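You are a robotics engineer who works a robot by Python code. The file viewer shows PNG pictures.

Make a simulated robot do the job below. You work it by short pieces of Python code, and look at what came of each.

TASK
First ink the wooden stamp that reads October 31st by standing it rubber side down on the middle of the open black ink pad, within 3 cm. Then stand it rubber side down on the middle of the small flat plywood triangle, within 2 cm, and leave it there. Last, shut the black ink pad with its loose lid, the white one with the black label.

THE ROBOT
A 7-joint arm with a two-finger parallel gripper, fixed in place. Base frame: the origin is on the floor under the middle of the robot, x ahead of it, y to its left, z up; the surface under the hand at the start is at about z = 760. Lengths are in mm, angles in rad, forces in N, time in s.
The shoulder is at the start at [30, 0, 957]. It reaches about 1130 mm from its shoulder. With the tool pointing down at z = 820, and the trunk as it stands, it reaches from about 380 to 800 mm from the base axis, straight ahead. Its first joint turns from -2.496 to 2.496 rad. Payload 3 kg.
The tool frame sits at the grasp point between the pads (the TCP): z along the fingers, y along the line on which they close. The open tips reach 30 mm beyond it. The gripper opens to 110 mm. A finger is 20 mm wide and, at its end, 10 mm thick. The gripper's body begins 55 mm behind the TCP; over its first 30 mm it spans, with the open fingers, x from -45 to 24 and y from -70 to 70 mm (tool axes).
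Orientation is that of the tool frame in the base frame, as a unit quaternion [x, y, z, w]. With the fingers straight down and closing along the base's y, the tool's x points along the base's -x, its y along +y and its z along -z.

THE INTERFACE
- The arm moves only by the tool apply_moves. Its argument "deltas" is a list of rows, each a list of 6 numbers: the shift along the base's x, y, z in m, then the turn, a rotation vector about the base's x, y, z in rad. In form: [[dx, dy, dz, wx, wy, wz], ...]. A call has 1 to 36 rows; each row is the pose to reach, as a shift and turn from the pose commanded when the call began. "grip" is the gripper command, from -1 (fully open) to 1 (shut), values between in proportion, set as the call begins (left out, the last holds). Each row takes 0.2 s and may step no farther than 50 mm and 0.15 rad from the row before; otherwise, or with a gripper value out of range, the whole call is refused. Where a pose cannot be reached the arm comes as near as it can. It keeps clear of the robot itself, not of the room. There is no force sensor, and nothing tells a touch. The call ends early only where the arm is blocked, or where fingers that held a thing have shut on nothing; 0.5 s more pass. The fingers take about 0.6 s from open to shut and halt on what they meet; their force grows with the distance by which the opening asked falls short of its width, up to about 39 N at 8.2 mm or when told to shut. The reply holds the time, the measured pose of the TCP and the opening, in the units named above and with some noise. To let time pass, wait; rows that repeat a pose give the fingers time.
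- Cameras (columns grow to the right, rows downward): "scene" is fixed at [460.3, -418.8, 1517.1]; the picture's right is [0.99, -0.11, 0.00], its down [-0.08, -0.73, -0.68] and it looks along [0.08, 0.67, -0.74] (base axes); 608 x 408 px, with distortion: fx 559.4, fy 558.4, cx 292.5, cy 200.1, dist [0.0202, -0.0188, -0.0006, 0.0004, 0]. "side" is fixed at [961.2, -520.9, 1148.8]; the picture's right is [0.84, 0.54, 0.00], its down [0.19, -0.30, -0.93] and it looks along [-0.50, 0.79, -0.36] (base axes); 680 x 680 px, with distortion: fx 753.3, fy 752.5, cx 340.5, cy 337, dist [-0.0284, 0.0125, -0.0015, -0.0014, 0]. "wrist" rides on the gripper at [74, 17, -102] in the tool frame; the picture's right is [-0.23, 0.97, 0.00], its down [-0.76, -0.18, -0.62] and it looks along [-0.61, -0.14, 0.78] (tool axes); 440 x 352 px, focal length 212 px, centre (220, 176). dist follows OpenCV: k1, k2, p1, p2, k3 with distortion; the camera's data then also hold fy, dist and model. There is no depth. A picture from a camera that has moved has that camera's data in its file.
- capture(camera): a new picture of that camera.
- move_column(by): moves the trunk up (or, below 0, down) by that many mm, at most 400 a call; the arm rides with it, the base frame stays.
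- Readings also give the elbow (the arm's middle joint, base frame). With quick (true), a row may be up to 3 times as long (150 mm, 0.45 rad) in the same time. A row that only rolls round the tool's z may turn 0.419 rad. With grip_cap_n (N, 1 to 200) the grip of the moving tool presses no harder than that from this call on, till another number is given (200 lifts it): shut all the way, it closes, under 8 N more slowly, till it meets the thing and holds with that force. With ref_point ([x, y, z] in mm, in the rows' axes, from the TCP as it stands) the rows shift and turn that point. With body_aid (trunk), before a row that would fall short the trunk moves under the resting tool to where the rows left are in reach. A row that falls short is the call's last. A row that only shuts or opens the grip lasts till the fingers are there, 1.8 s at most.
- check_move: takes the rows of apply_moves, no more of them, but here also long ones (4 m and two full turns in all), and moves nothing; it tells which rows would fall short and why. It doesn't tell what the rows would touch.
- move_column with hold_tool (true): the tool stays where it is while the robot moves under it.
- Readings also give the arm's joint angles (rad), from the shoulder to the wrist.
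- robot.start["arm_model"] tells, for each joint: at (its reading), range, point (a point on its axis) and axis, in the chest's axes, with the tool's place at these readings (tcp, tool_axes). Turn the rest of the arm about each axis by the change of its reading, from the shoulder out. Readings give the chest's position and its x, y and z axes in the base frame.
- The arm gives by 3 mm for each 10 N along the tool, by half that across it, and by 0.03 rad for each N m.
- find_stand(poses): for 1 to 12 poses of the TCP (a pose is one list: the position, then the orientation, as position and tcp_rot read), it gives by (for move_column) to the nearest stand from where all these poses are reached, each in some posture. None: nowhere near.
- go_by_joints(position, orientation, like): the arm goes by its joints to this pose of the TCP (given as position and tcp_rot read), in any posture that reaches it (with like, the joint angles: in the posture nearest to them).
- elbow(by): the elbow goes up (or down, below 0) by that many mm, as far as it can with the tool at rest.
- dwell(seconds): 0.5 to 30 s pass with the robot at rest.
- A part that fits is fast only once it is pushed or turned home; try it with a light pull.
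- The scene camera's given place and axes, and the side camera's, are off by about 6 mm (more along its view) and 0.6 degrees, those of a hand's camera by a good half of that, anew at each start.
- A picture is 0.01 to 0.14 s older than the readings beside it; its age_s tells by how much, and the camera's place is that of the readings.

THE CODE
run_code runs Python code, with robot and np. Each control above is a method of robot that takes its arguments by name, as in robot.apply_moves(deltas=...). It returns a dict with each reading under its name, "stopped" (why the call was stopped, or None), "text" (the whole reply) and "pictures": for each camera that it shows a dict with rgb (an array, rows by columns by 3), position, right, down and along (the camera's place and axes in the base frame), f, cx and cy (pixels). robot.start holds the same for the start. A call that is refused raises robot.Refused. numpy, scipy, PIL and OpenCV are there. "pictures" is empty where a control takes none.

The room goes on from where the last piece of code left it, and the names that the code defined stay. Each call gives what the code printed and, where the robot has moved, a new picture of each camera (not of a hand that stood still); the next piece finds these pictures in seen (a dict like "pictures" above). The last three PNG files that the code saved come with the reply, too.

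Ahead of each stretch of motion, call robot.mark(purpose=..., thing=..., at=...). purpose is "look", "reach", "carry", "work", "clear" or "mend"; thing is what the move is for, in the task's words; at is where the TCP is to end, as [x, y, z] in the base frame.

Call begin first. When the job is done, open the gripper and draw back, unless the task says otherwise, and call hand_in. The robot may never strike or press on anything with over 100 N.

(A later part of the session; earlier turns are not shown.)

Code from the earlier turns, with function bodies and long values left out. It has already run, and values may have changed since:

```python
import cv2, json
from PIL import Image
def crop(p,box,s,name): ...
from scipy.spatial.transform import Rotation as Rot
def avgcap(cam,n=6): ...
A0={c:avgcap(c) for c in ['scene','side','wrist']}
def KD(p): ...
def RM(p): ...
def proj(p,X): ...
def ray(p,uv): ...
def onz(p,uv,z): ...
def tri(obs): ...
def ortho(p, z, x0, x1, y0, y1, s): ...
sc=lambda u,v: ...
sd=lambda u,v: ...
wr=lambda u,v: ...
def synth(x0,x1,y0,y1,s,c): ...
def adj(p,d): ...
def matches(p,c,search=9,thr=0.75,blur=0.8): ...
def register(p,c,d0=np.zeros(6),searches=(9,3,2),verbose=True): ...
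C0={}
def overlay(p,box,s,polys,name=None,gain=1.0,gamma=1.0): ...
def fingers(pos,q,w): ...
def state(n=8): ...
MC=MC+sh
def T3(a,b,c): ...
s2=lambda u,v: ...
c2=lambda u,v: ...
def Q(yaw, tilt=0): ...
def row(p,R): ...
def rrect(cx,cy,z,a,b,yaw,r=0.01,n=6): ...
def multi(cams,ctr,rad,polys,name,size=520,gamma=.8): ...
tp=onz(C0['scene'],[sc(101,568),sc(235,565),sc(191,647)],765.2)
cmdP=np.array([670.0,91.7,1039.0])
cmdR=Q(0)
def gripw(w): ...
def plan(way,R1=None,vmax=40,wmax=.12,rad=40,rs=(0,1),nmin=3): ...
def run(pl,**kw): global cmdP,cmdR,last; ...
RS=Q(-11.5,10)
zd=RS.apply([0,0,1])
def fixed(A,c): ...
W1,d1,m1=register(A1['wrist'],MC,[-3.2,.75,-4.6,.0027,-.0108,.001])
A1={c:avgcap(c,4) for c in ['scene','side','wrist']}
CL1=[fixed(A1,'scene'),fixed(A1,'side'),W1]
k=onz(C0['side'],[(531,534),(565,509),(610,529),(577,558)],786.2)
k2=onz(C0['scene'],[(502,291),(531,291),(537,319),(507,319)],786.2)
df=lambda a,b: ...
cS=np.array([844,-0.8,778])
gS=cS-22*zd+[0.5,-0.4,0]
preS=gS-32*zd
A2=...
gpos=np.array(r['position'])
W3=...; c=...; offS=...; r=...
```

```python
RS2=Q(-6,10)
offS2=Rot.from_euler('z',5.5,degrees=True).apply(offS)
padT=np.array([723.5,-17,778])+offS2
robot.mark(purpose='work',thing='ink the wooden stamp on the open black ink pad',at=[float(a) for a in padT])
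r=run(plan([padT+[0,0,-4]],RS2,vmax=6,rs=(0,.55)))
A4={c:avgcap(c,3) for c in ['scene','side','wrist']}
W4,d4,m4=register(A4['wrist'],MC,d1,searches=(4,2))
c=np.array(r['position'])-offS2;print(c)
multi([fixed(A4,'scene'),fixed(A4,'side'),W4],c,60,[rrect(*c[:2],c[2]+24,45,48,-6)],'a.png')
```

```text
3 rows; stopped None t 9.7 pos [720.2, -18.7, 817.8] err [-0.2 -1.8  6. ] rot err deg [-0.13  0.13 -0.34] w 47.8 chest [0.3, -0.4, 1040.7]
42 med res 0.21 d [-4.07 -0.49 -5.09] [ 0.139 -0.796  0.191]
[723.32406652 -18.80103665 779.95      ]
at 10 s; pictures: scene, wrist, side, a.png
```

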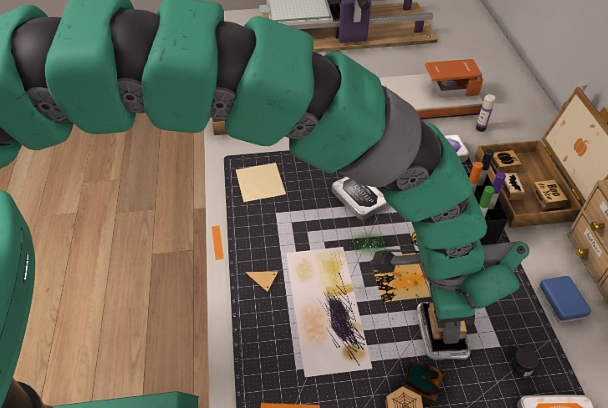

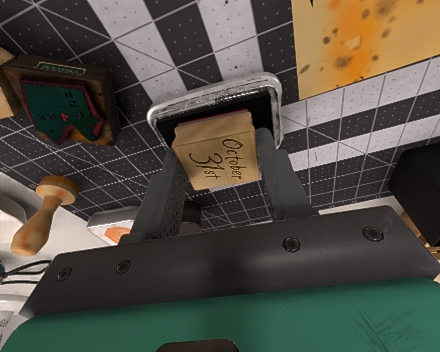

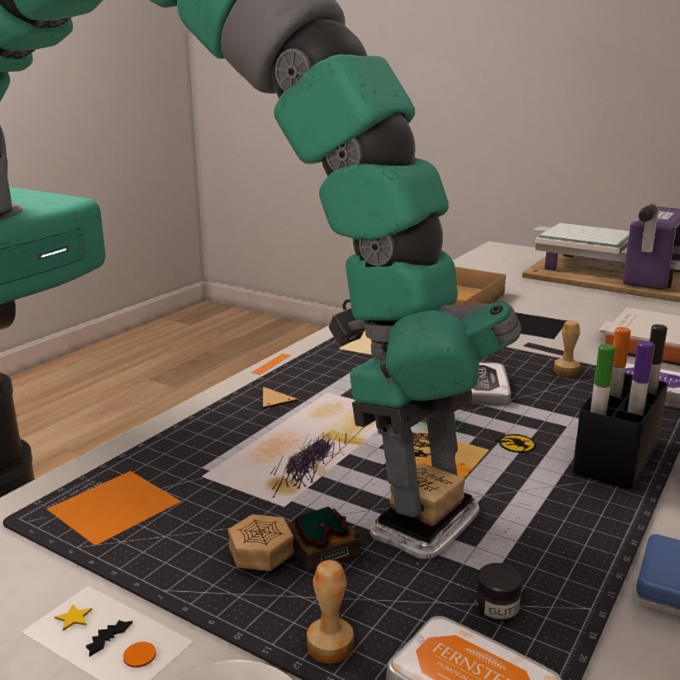

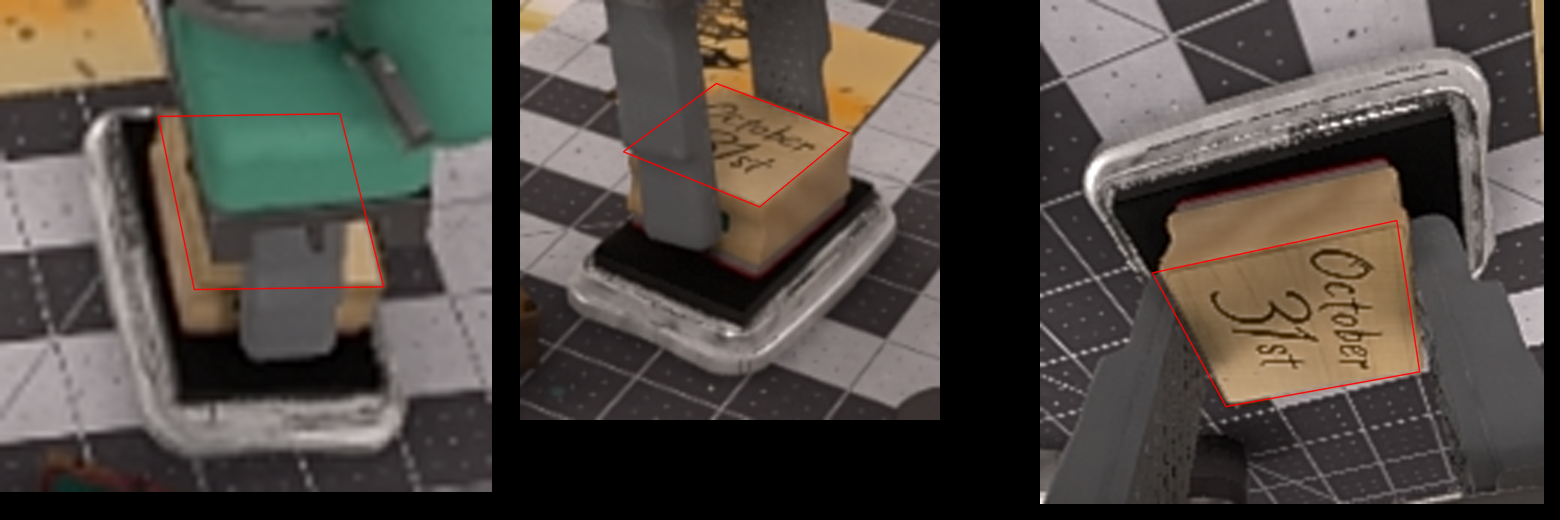

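```python
r=run([(cmdP+[0,0,2],cmdR),(cmdP+[0,0,3.5],cmdR),(cmdP+[0,0,4],cmdR)],grip=gripw(62))
r=robot.dwell(seconds=1.2);print(r['position'],r['width'])
A5={c:avgcap(c,3) for c in ['scene','side','wrist']}
W5,d5,m5=register(A5['wrist'],MC,d1,searches=(4,2))
c=np.array([723.3,-18.8,779.5])
multi([fixed(A5,'scene'),fixed(A5,'side'),W5],c,60,[rrect(*c[:2],c[2]+24,45,48,-6)],'a.png')
```

```text
3 rows; stopped None t 10.8 pos [720.8, -16.8, 816.9] err [0.4 0.1 1.1] rot err deg [0.06 0.23 0.14] w 61.9 chest [0.7, -0.4, 1040.5]
[720.5, -16.8, 817.4] 61.9
39 med res 0.19 d [-3.55 -0.12 -6.12] [ 0.077 -0.811  0.131]
at 12 s; pictures: scene, wrist, side, a.png
```

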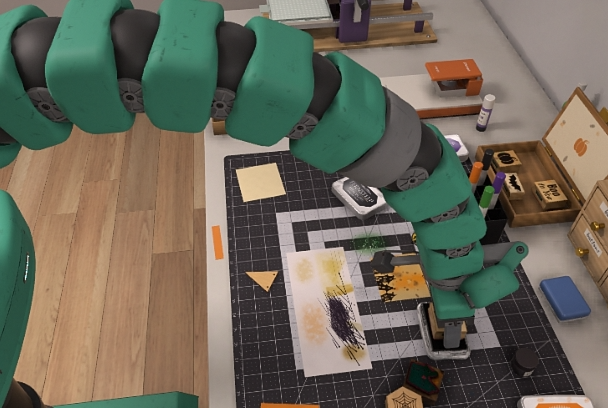

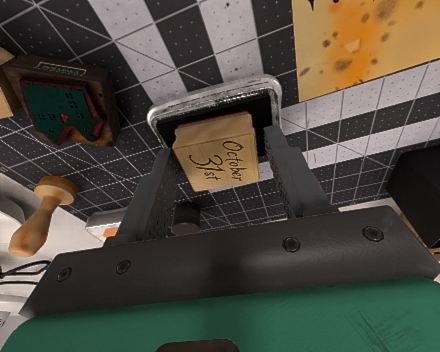

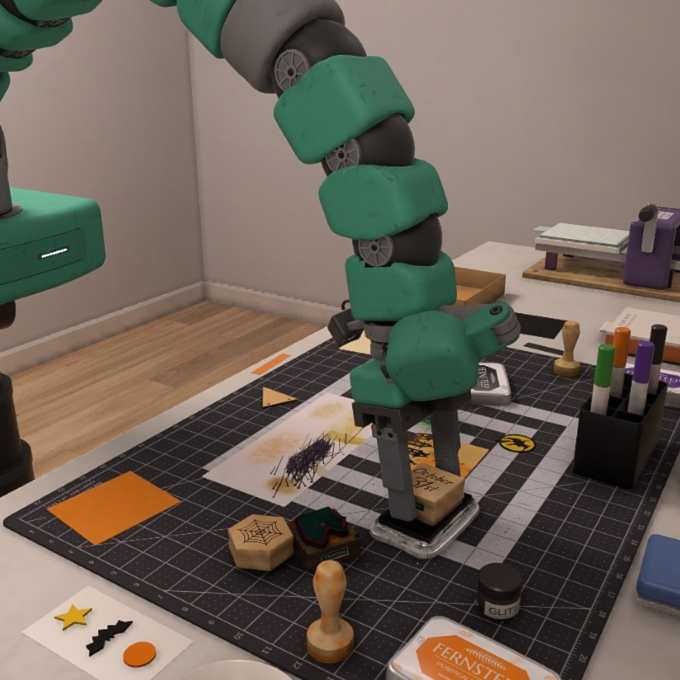

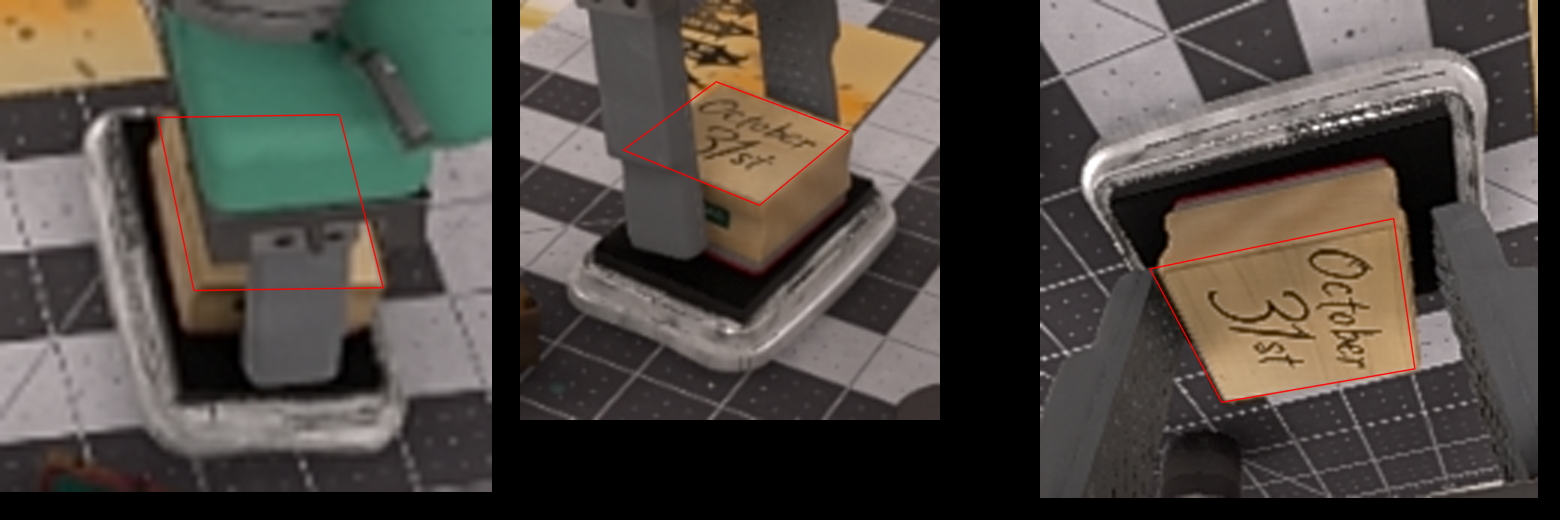

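```python
offS2=np.array([-3.2,0.3,38.0])
triT=np.array([463.6,109.7,765.2])+offS2
robot.mark(purpose='carry',thing='the wooden stamp, to the small flat plywood triangle',at=[float(a) for a in triT])
r=run([(cmdP,cmdR)],grip=1.0)
if 42<r['width']<51:
    r=run(plan([cmdP+[0,0,45],triT+[0,0,52],triT+[0,0,10]],vmax=42,rad=38))
    A6={c:avgcap(c,3) for c in ['scene','side','wrist']}
    W6,d6,m6=register(A6['wrist'],MC,d1,searches=(4,2))
    c=np.array(r['position'])-offS2
    multi([fixed(A6,'scene'),fixed(A6,'side'),W6],c,60,[rrect(*c[:2],c[2]+24,45,48,-6),np.r_[tp,tp[:1]]],'a.png')
```

```text
1 rows; stopped None t 13.0 pos [720.1, -16.7, 819.2] err [-0.3  0.2  3.4] rot err deg [0.06 0.23 0.14] w 48.3 chest [0.6, -0.4, 1040.6]
12 rows; stopped None t 15.9 pos [461.7, 110.0, 815.1] err [1.3 0.  1.9] rot err deg [0.06 0.23 0.14] w 48.3 chest [0.5, -0.4, 1040.6]
62 med res 0.189 d [-3.24  0.61 -4.64] [ 0.061 -0.672  0.111]
at 16 s; pictures: scene, wrist, side, a.png
```

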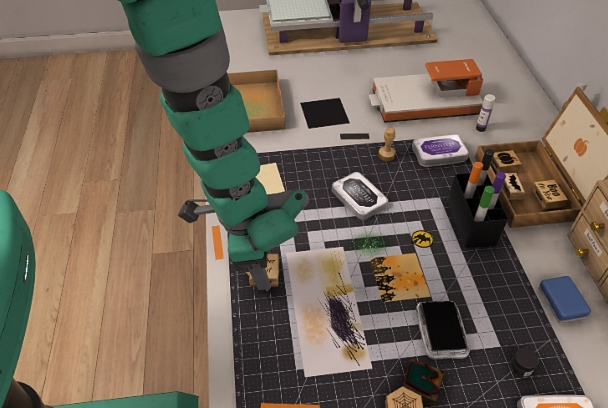

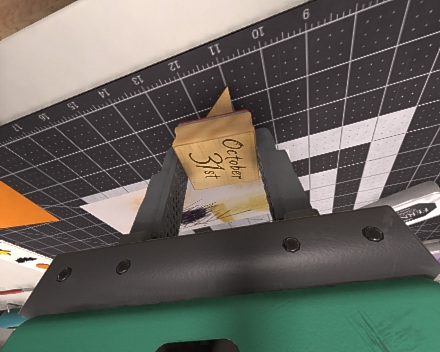

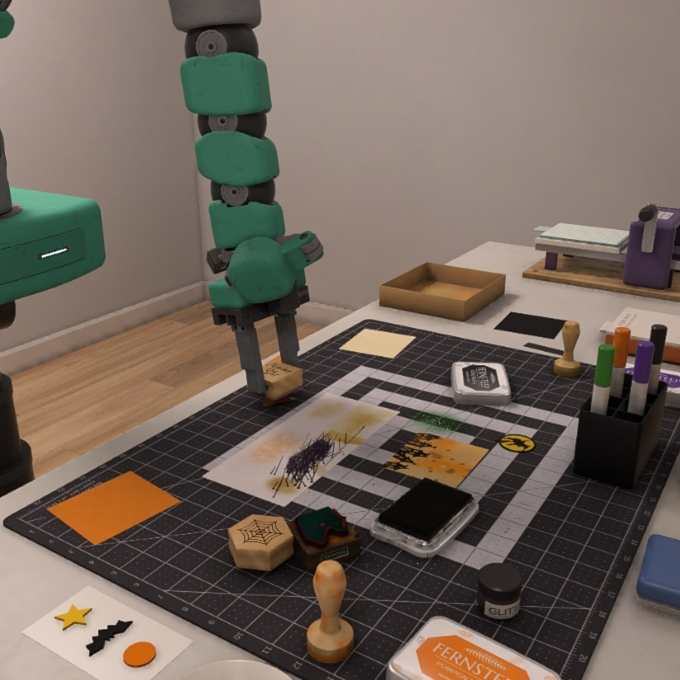

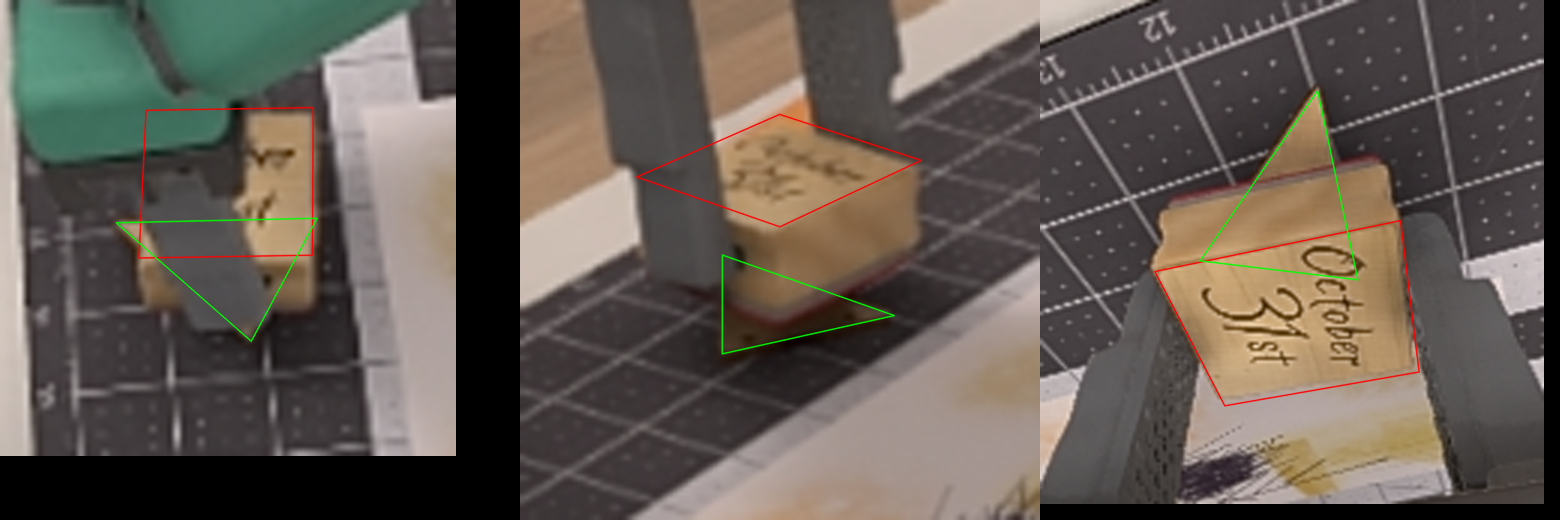

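```python
a=overlay(W3,(150,90,290,210),6,[]);b=overlay(W6,(150,90,290,210),6,[])
Image.fromarray(np.hstack([a,b])).save('a.png')
A6={c:avgcap(c,8) for c in ['scene','side','wrist']}
Image.fromarray(np.hstack([overlay(fixed(A0,'scene'),(405,290,480,370),9,[]),overlay(fixed(A6,'scene'),(405,290,480,370),9,[])])).save('b.png')
print(T3(sc(555,248),sd(563,189),wr(1028,66)))
L=[653,272,29.5]
multi([fixed(A6,'scene'),fixed(A6,'side'),C0['wrist']],[*L[:2],772],65,[rrect(*L[:2],778,66,94,L[2],10),rrect(*L[:2],762.2,66,94,L[2],10)],'c.png')
```

```text
(array([652.1, 273.2, 774. ]), [array([-0.3,  0. ]), array([-1. ,  0.3]), array([0.4, 1.2])])
at 16 s; pictures: a.png, b.png, c.png
```

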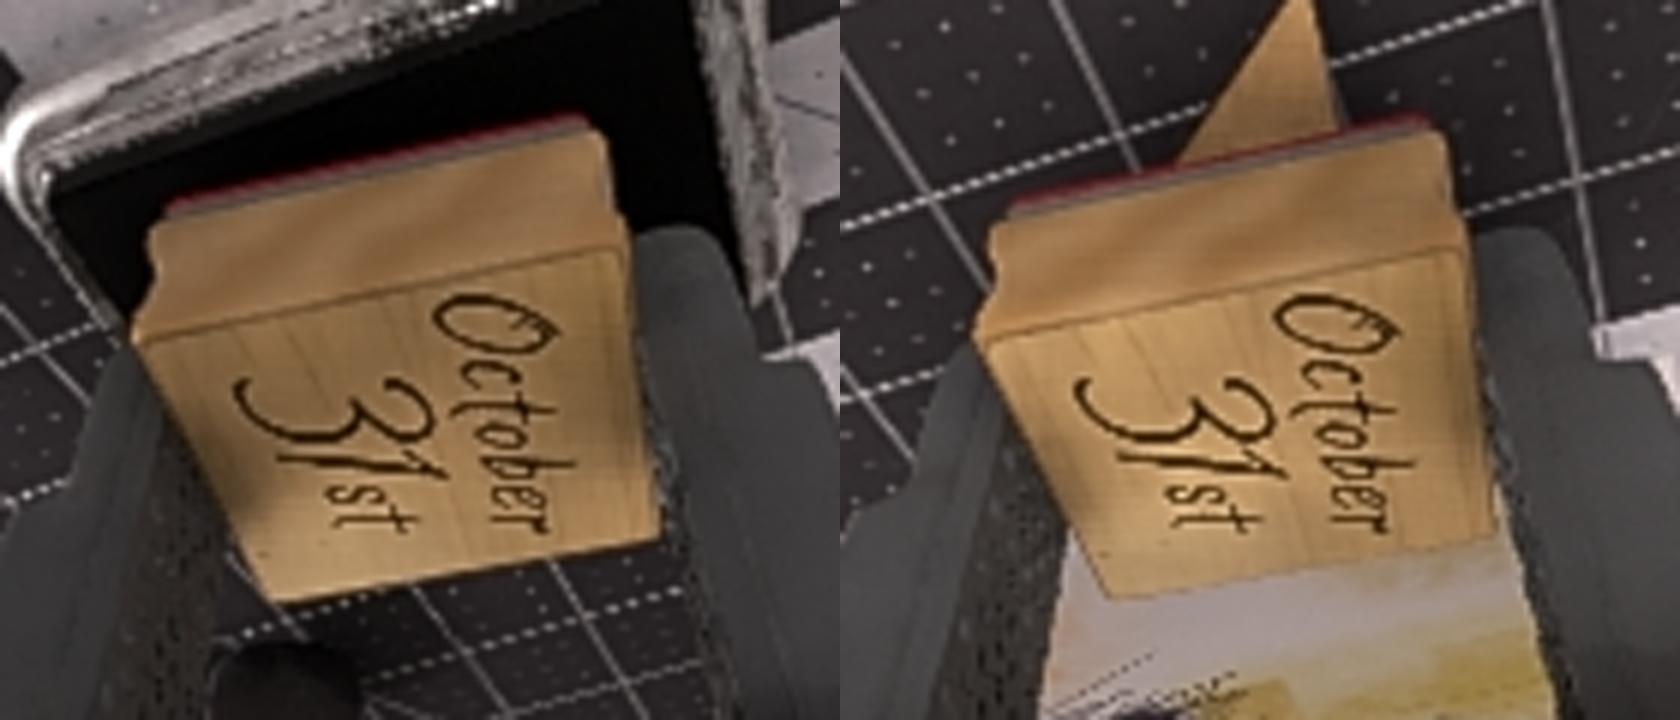

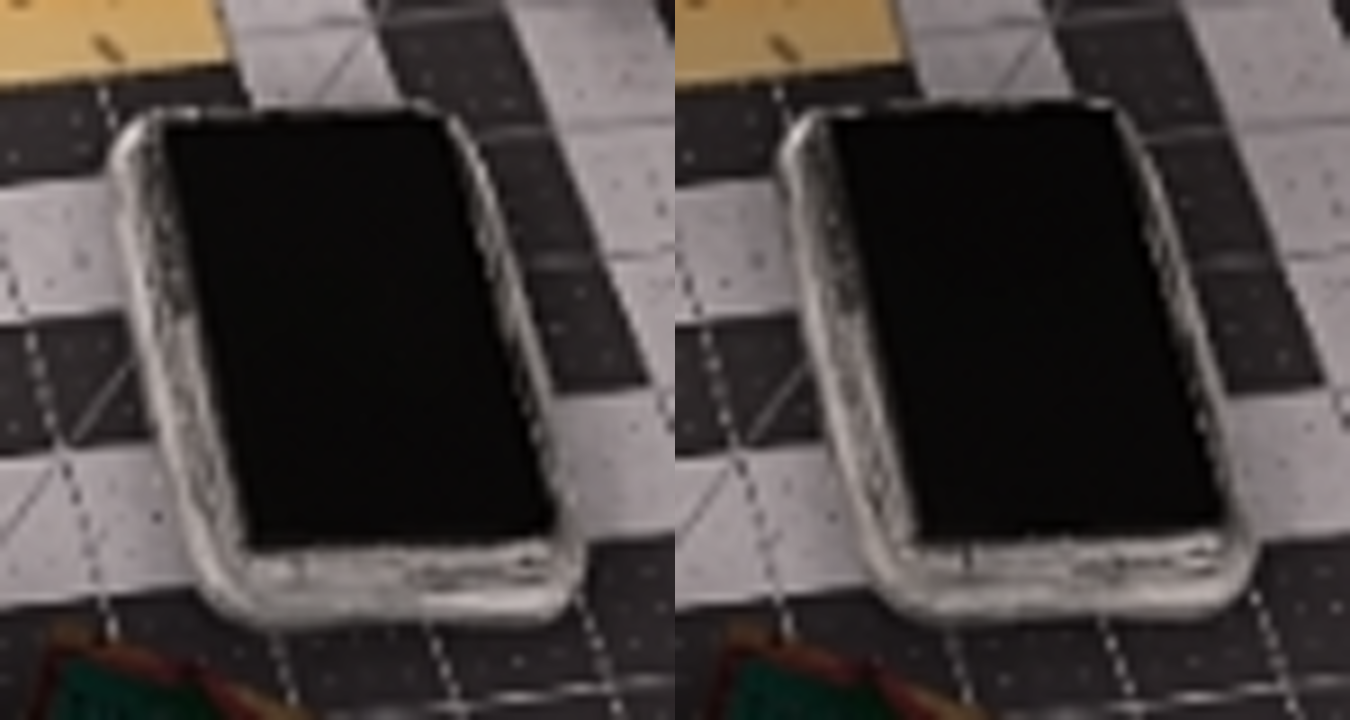

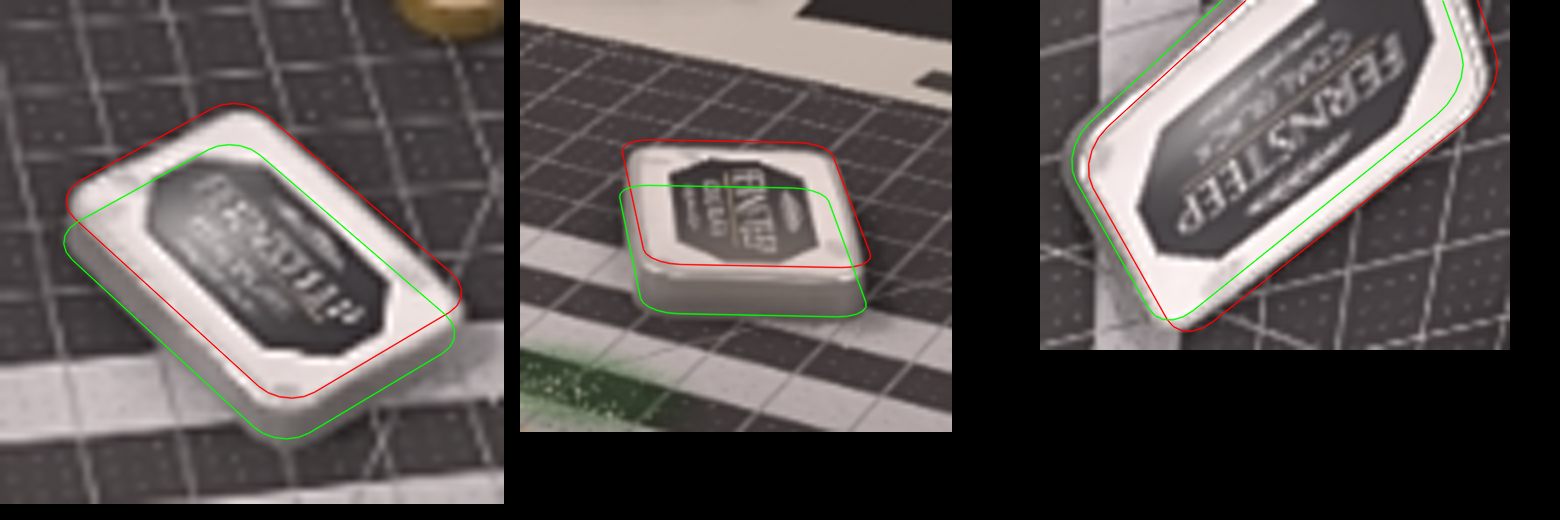

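```python
robot.mark(purpose='carry',thing='the wooden stamp, onto the small flat plywood triangle',at=[float(a) for a in triT])
r=run(plan([triT+[0.3,0,-3.4]],vmax=7))
A7={c:avgcap(c,3) for c in ['scene','side','wrist']}
W7,d7,m7=register(A7['wrist'],MC,d1,searches=(4,2))
print(W7['position']-W6['position'])
c=np.array([464.3,109.7,765.2])
multi([fixed(A7,'scene'),fixed(A7,'side'),W7],c+[0,0,10],60,[rrect(*c[:2],c[2]+24,45,48,-6),np.r_[tp,tp[:1]]],'a.png')
```

```text
3 rows; stopped None t 16.9 pos [459.3, 110.1, 803.5] err [-1.4  0.1  3.7] rot err deg [-0.05  0.24  0.13] w 48.3 chest [0.2, -0.4, 1040.6]
53 med res 0.195 d [-3.8   0.81 -6.58] [ 0.092 -0.625  0.16 ]
[ -1.56255243   0.39307794 -10.44593152]
at 17 s; pictures: scene, wrist, side, a.png
```

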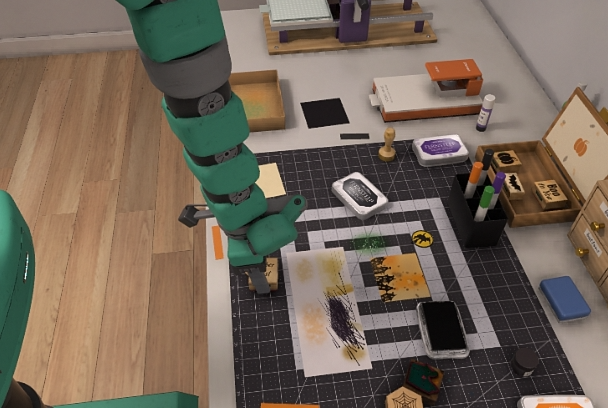

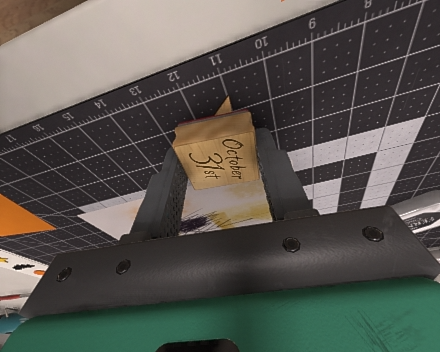

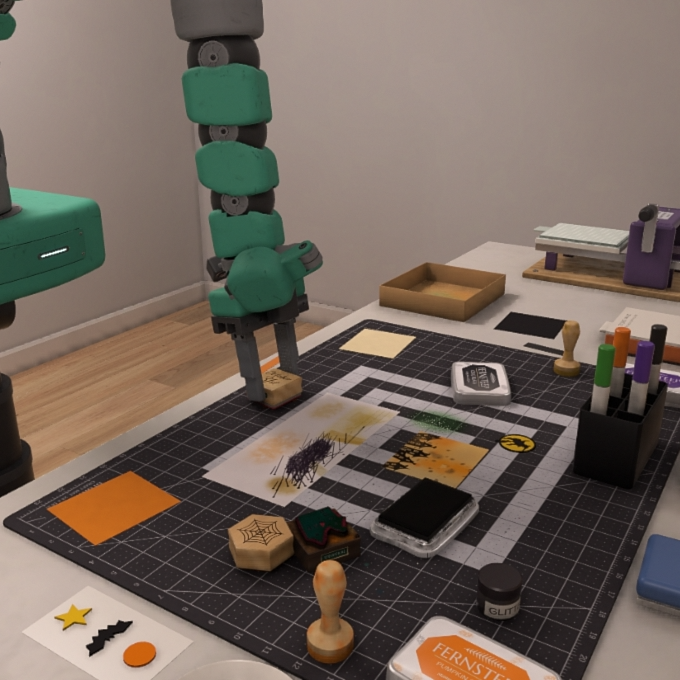

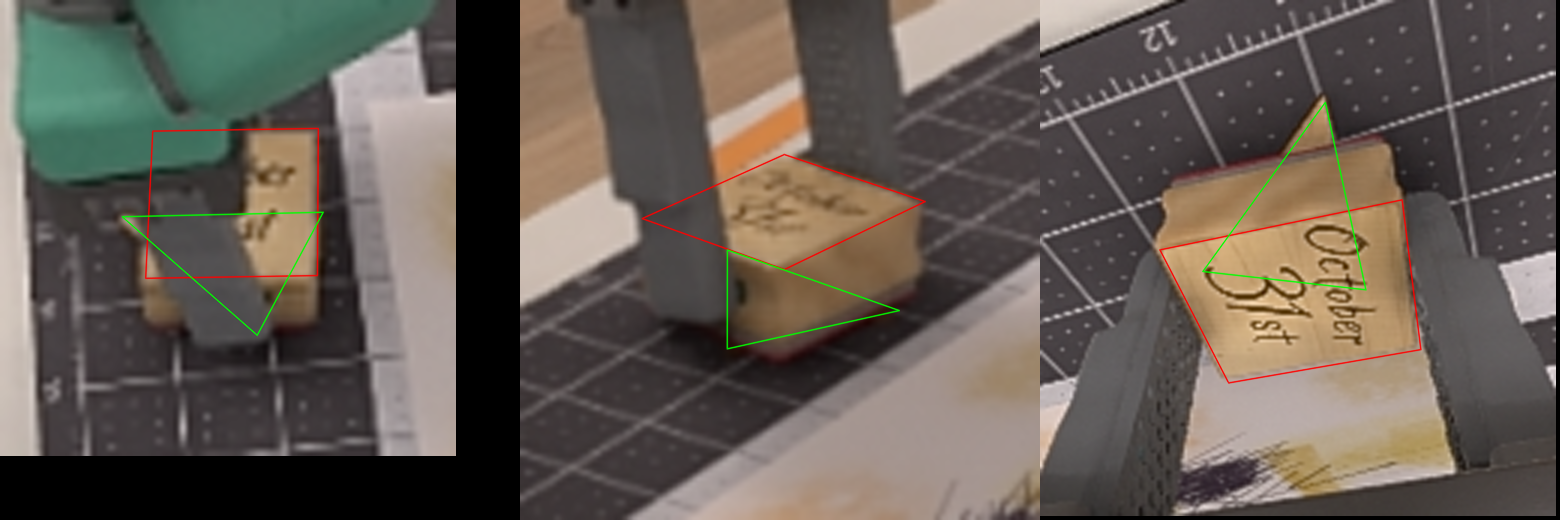

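```python
RL=Q(-60.5); gL=np.array([653.3,271,794.0])
up=cmdP+[-3,0,42]
robot.mark(purpose='clear',thing='the wooden stamp',at=[float(a) for a in up])
r=run([(cmdP+[0,0,1],cmdR),(cmdP+[0,0,2],cmdR),(cmdP+[0,0,8],cmdR),(cmdP+[-1,0,24],cmdR),(up,cmdR)],grip=gripw(90))
robot.mark(purpose='reach',thing='the loose white lid with the black label',at=[float(a) for a in gL])
r=run(plan([cmdP+[25,20,22],gL+[0,0,75],gL+[0,0,32]],RL,vmax=42,rad=50,rs=(.05,.9),wmax=.14))
A8={c:avgcap(c,6) for c in ['scene','side','wrist']}
def wguess(R): 
    Z=R*RS2.inv(); return np.r_[Z.apply([-3.4,.4,-5.7]),Z.apply(np.radians([.07,-.72,.13]))]
W8,d8,m8=register(A8['wrist'],MC,wguess(cmdR),searches=(5,2,2))
L=[653.3,271,29.5]
multi([fixed(A8,'scene'),fixed(A8,'side'),W8],[*L[:2],772],70,[rrect(*L[:2],775,66,95,L[2],10),rrect(*L[:2],762.2,66,95,L[2],10)],'c.png')
```

```text
5 rows; stopped None t 18.4 pos [456.7, 110.3, 843.3] err [-1.   0.3  1.5] rot err deg [-0.19 -0.21  0.12] w 89.6 chest [0.7, -0.3, 1040.5]
12 rows; stopped None t 21.2 pos [652.3, 270.2, 827.7] err [-1.  -0.8  1.7] rot err deg [-0.04  0.16  0.09] w 89.6 chest [0.6, -0.4, 1040.6]
64 med res 0.348 d [-2.8   2.63 -5.51] [-0.458 -0.454 -0.004]
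at 21 s; pictures: scene, wrist, side, c.png
```

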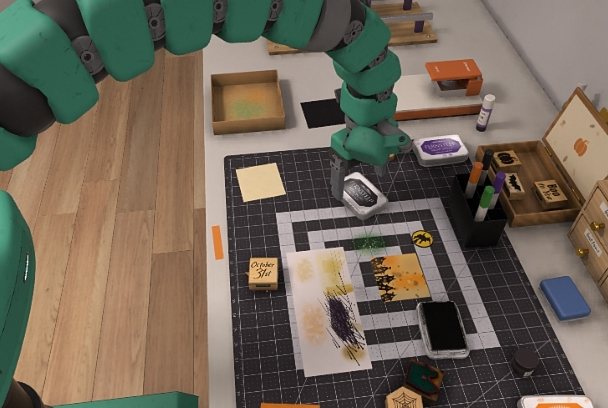

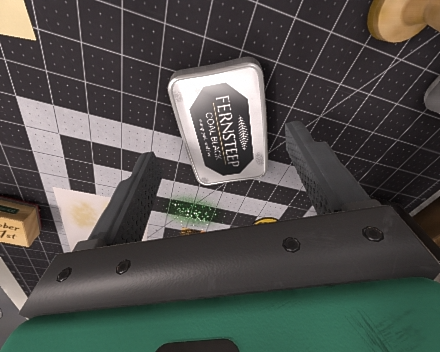

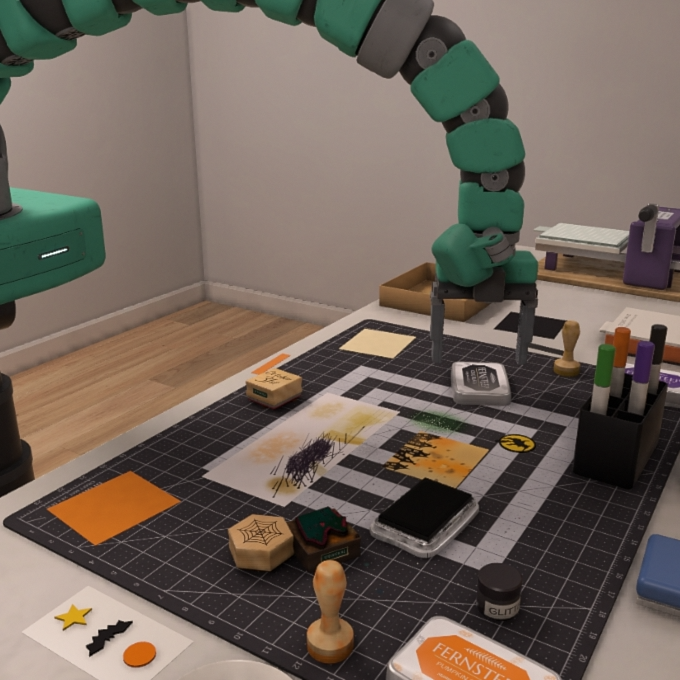

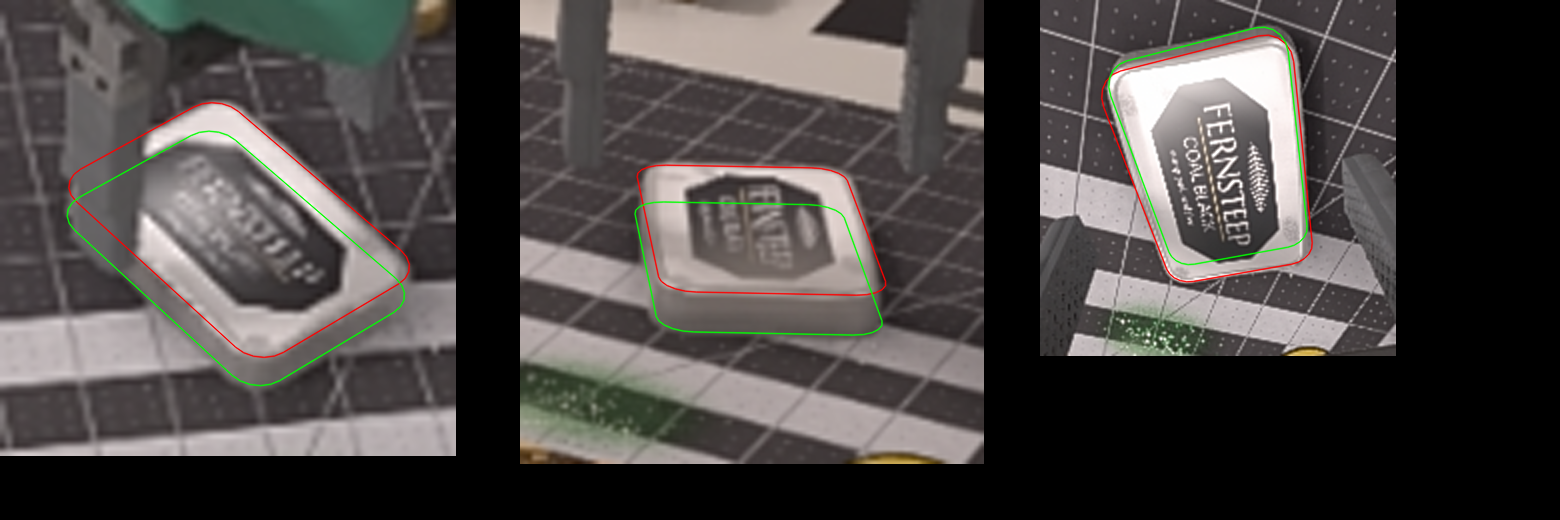

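```python
def lortho(p,cx,cy,z,yaw,a=42,b=58,s=6,gamma=1):
    xs=np.arange(-a,a,1/s); ys=np.arange(b,-b,-1/s); X,Y=np.meshgrid(xs,ys)
    c,sn=np.cos(np.radians(yaw)),np.sin(np.radians(yaw))
    P=np.c_[(cx+c*X-sn*Y).ravel(),(cy+sn*X+c*Y).ravel(),np.full(X.size,z)]
    Xc=(P-p['position'])@RM(p).T; K,D=KD(p)
    x=Xc[:,0]/Xc[:,2];y=Xc[:,1]/Xc[:,2];r2=x*x+y*y;k=1+D[0]*r2+D[1]*r2*r2
    xd=x*k+2*D[2]*x*y+D[3]*(r2+2*x*x); yd=y*k+D[2]*(r2+2*y*y)+2*D[3]*x*y
    u=(K[0,0]*xd+K[0,2]).reshape(X.shape).astype(np.float32); v=(K[1,1]*yd+K[1,2]).reshape(X.shape).astype(np.float32)
    return (255*(np.clip(cv2.remap(p['rgb'].astype(np.float32),u,v,cv2.INTER_CUBIC),0,255)/255)**gamma).astype(np.uint8)
def ticks(im,a=42,b=58,s=6,rects=[]):
    im=np.ascontiguousarray(im)
    cv2.line(im,(a*s,0),(a*s,2*b*s),(255,0,0),1);cv2.line(im,(0,b*s),(2*a*s,b*s),(255,0,0),1)
    for w,h in rects: cv2.rectangle(im,(int(round((a-w/2)*s)),int(round((b-h/2)*s))),(int(round((a+w/2)*s)),int(round((b+h/2)*s))),(0,255,0),1)
    return im
camsL=[fixed(A6,'scene'),fixed(A8,'side'),W8]
for z in np.arange(772,779,.5):
    o=[cv2.GaussianBlur(cv2.cvtColor(lortho(p,653.3,271,z,29.5,27,41,3),cv2.COLOR_RGB2GRAY).astype(np.float32),(0,0),3) for p in camsL]
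    o=[a-cv2.GaussianBlur(a,(0,0),10) for a in o]
    print(z,[round(np.corrcoef(o[i].ravel(),o[2].ravel())[0,1],3) for i in(0,1)])
Image.fromarray(np.hstack([ticks(lortho(p,653.3,271,775.5,29.5),rects=[(46,74),(64,93)]) for p in camsL])).save('a.png')
overlay(W8,(155,45,285,195),7,[],'b.png');
```

```text
772.0 [np.float64(0.056), np.float64(0.3)]
772.5 [np.float64(0.128), np.float64(0.341)]
773.0 [np.float64(0.223), np.float64(0.39)]
773.5 [np.float64(0.345), np.float64(0.443)]
774.0 [np.float64(0.493), np.float64(0.514)]
774.5 [np.float64(0.649), np.float64(0.621)]
775.0 [np.float64(0.783), np.float64(0.744)]
775.5 [np.float64(0.862), np.float64(0.823)]
776.0 [np.float64(0.867), np.float64(0.817)]
776.5 [np.float64(0.799), np.float64(0.735)]
777.0 [np.float64(0.678), np.float64(0.622)]
777.5 [np.float64(0.531), np.float64(0.522)]
778.0 [np.float64(0.384), np.float64(0.446)]
778.5 [np.float64(0.254), np.float64(0.391)]
at 21 s; pictures: a.png, b.png
```

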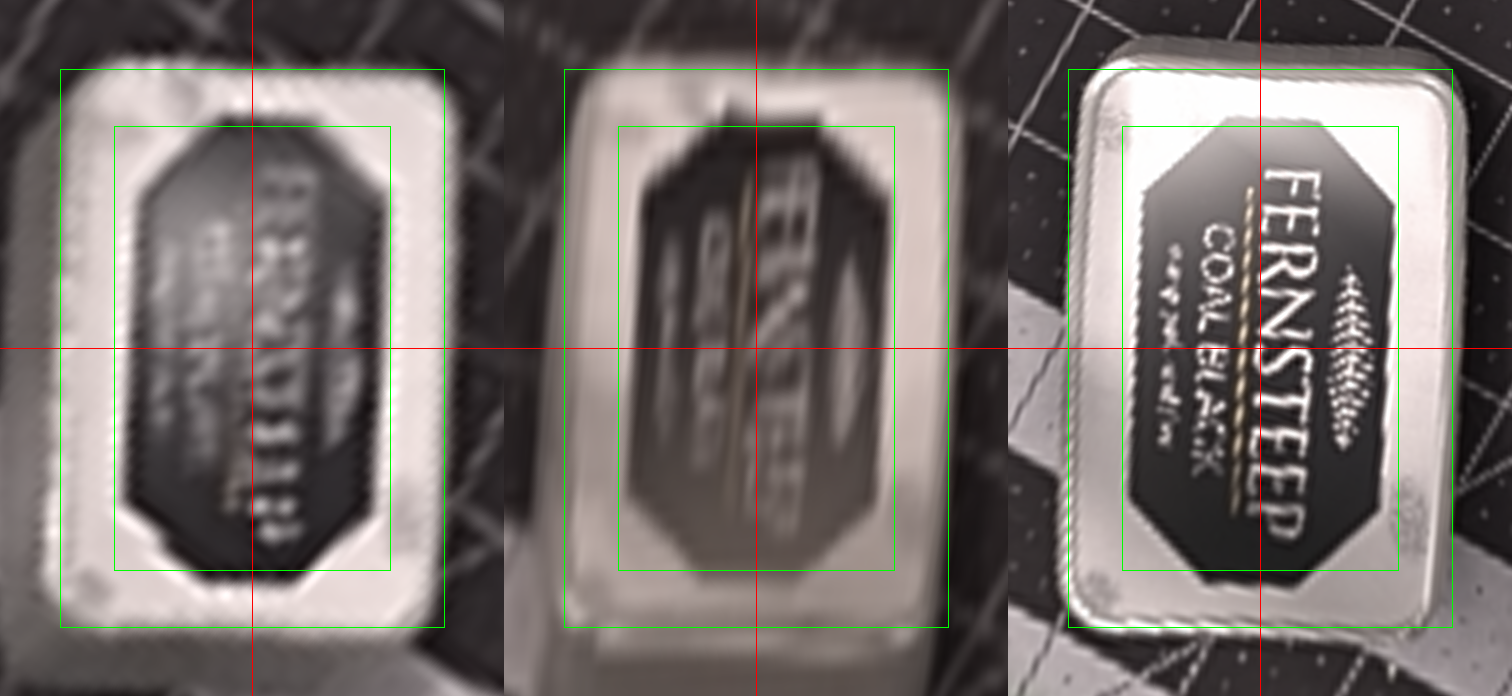

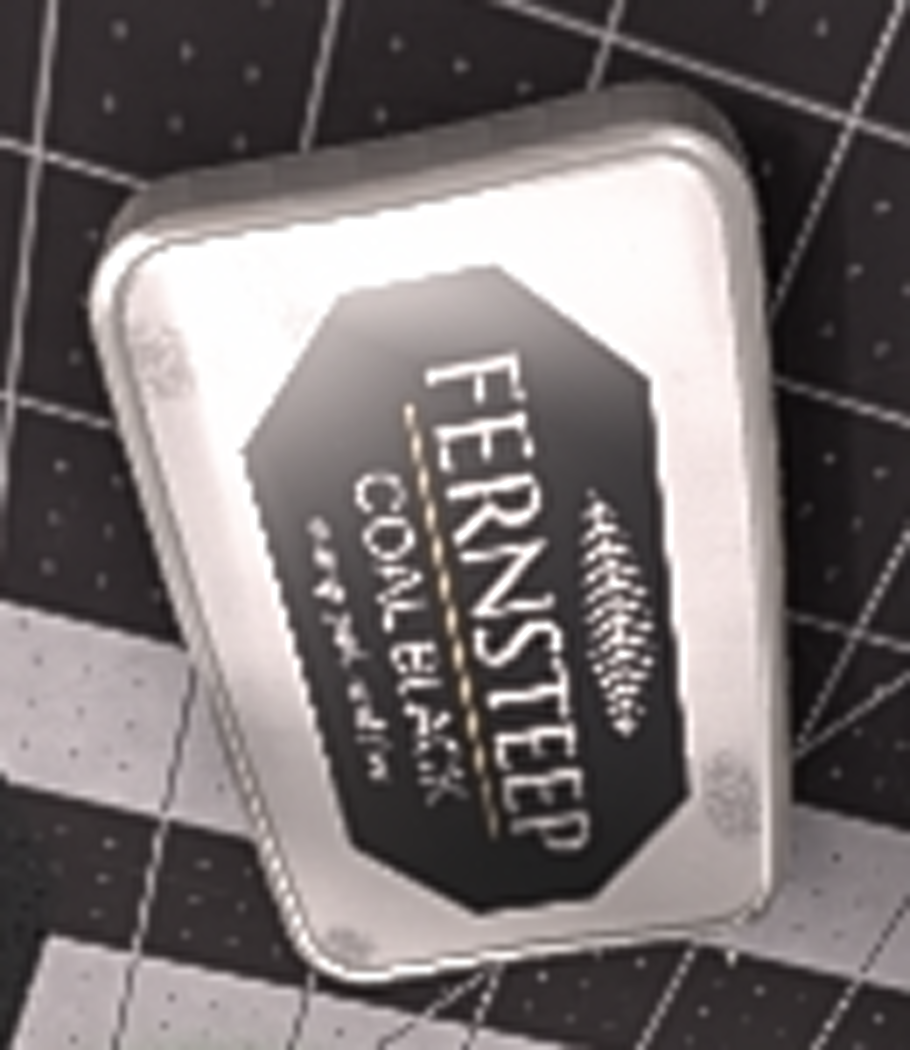

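```python
RL=Q(26.7-90); gL=np.array([654.2,271.1,792.8])
robot.mark(purpose='reach',thing='the loose white lid with the black label',at=[float(a) for a in gL])
r=run(plan([gL],RL,vmax=14,rs=(0,.6)))
A9={c:avgcap(c,4) for c in ['scene','side','wrist']}
W9,d9,m9=register(A9['wrist'],MC,d8,searches=(5,2,2))
L=[653.8,270.8,26.7]
F=fingers(np.array(r['position']),r['tcp_rot'],r['width'])
multi([fixed(A9,'scene'),fixed(A9,'side'),W9],[*L[:2],772],70,[rrect(*L[:2],762.2,65,95,L[2],10)]+F,'c.png')
Image.fromarray(np.hstack([ticks(lortho(p,*L[:2],775.75,L[2]),rects=[(42,78),(65,95)]) for p in [fixed(A9,'side'),W8,W9]])).save('a.png')
```

```text
4 rows; stopped None t 22.4 pos [653.3, 272.0, 794.5] err [-0.9  0.9  1.7] rot err deg [-0.16 -0.04 -0.2 ] w 89.6 chest [0.6, -0.4, 1040.6]
38 med res 0.315 d [-0.83  2.83 -4.14] [-0.379 -0.361  0.037]
at 22 s; pictures: scene, wrist, side, c.png, a.png
```

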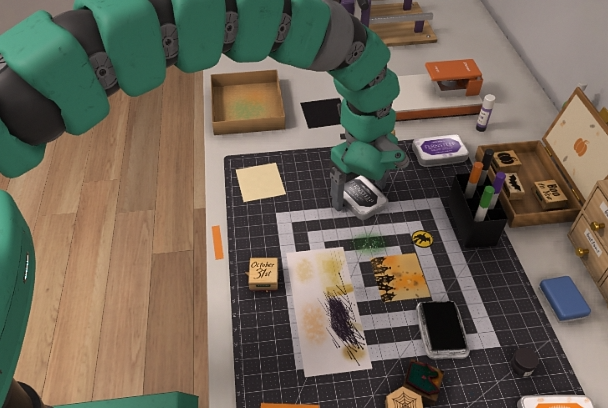

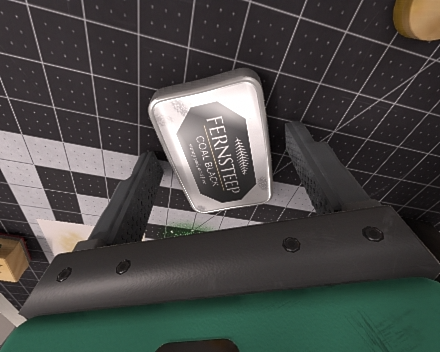

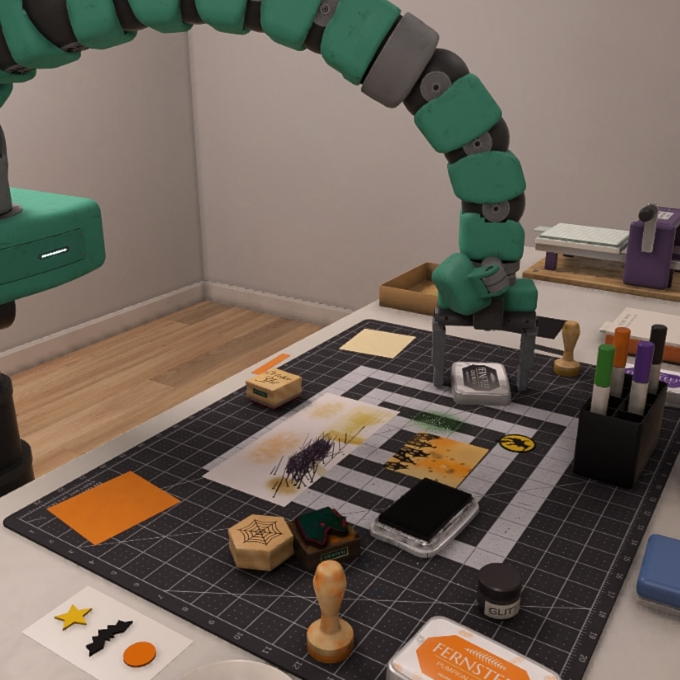

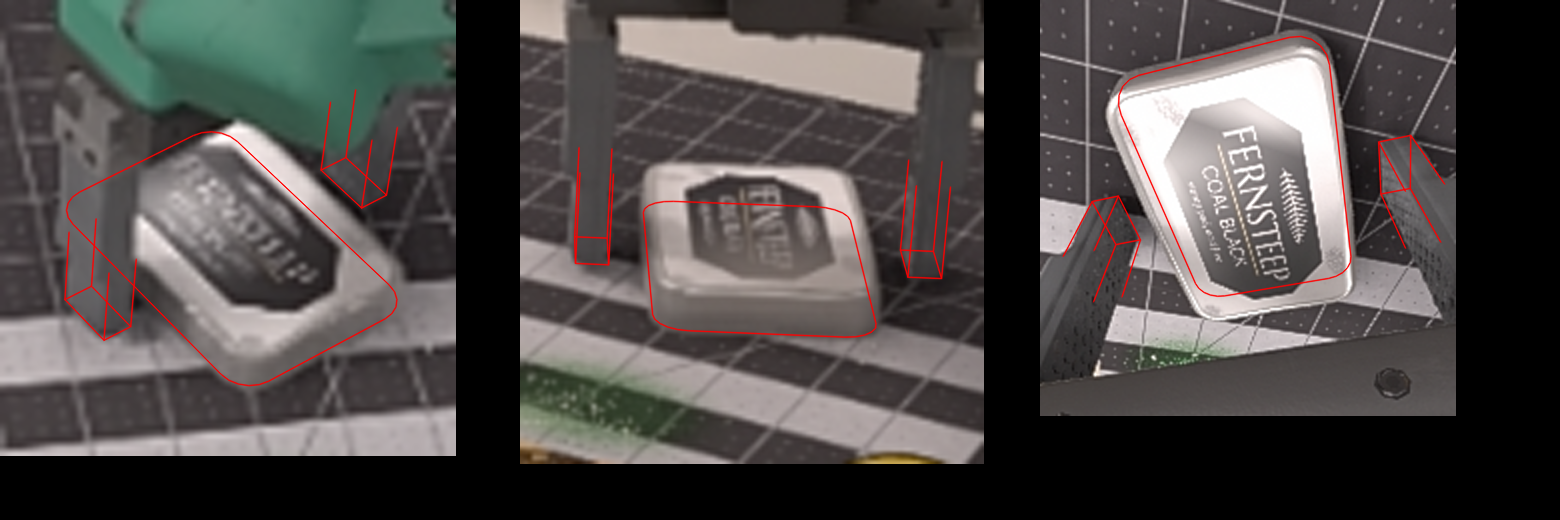

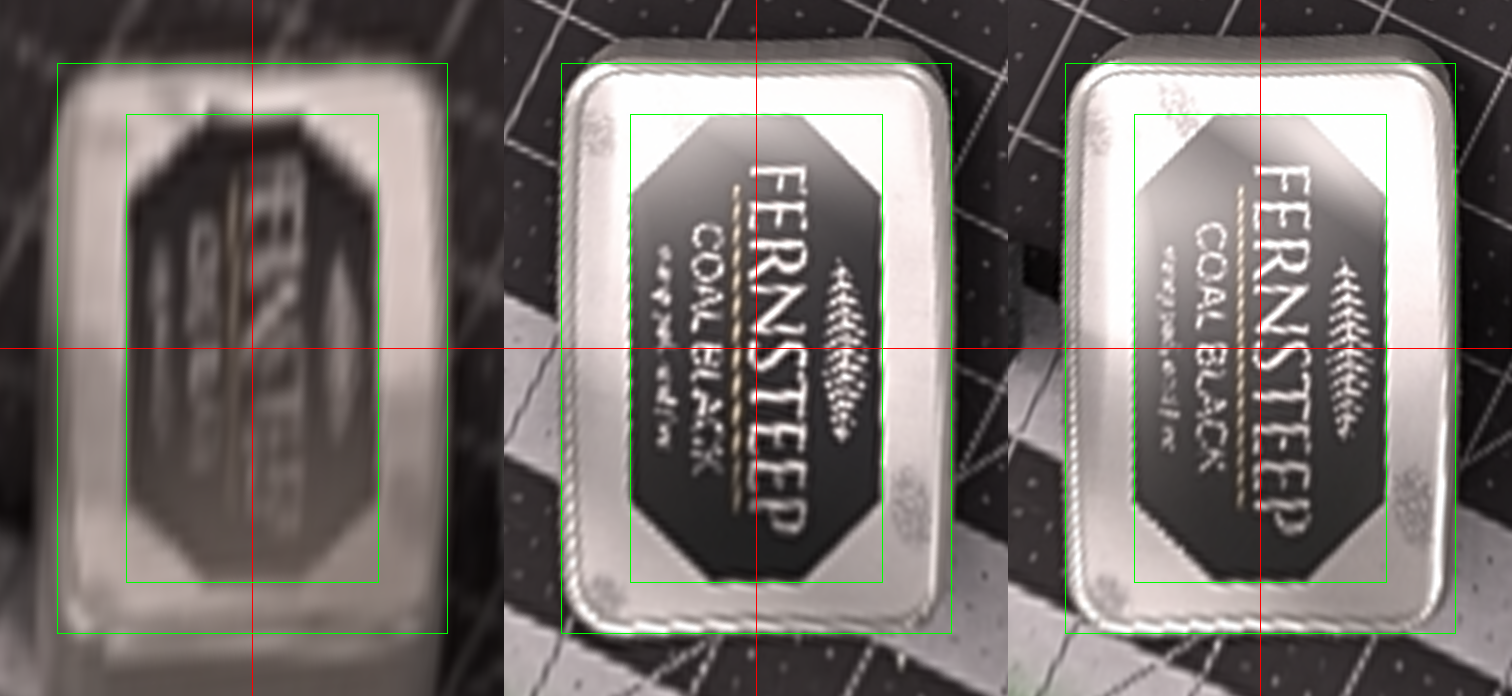

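```python
r=run([(cmdP,cmdR)],grip=1.0,grip_cap_n=32)
A10={c:avgcap(c,6) for c in ['scene','side','wrist']}
W10,d10,m10=register(A10['wrist'],MC,d9,searches=(5,2,2))
print(W10['position']-W9['position'])
Image.fromarray(np.hstack([ticks(lortho(p,*L[:2],775.75,L[2]),rects=[(42,78),(65,95)]) for p in [fixed(A10,'side'),W10]])).save('a.png')
Pd=[722.5,-16.8,-5]
Image.fromarray(np.hstack([ticks(lortho(p,*Pd[:2],778.7,Pd[2],gamma=.6),rects=[(48,77)]) for p in [fixed(A10,'scene'),fixed(A10,'side'),W5]])).save('b.png')
multi([fixed(A10,'scene'),fixed(A10,'side'),W5],[*Pd[:2],770],62,[rrect(*Pd[:2],762.2,65,95,Pd[2],11),rrect(*Pd[:2],768,65,95,Pd[2],11)],'c.png',gamma=.6)
```

```text
1 rows; stopped None t 23.4 pos [653.1, 271.9, 794.6] err [-1.1  0.8  1.8] rot err deg [-0.1   0.06 -0.2 ] w 65.4 chest [0.6, -0.4, 1040.6]
40 med res 0.329 d [-0.9   2.87 -4.19] [-0.426 -0.392  0.038]
[-0.07367448 -0.15657916  0.14738503]
at 23 s; pictures: scene, wrist, side, a.png, b.png, c.png
```

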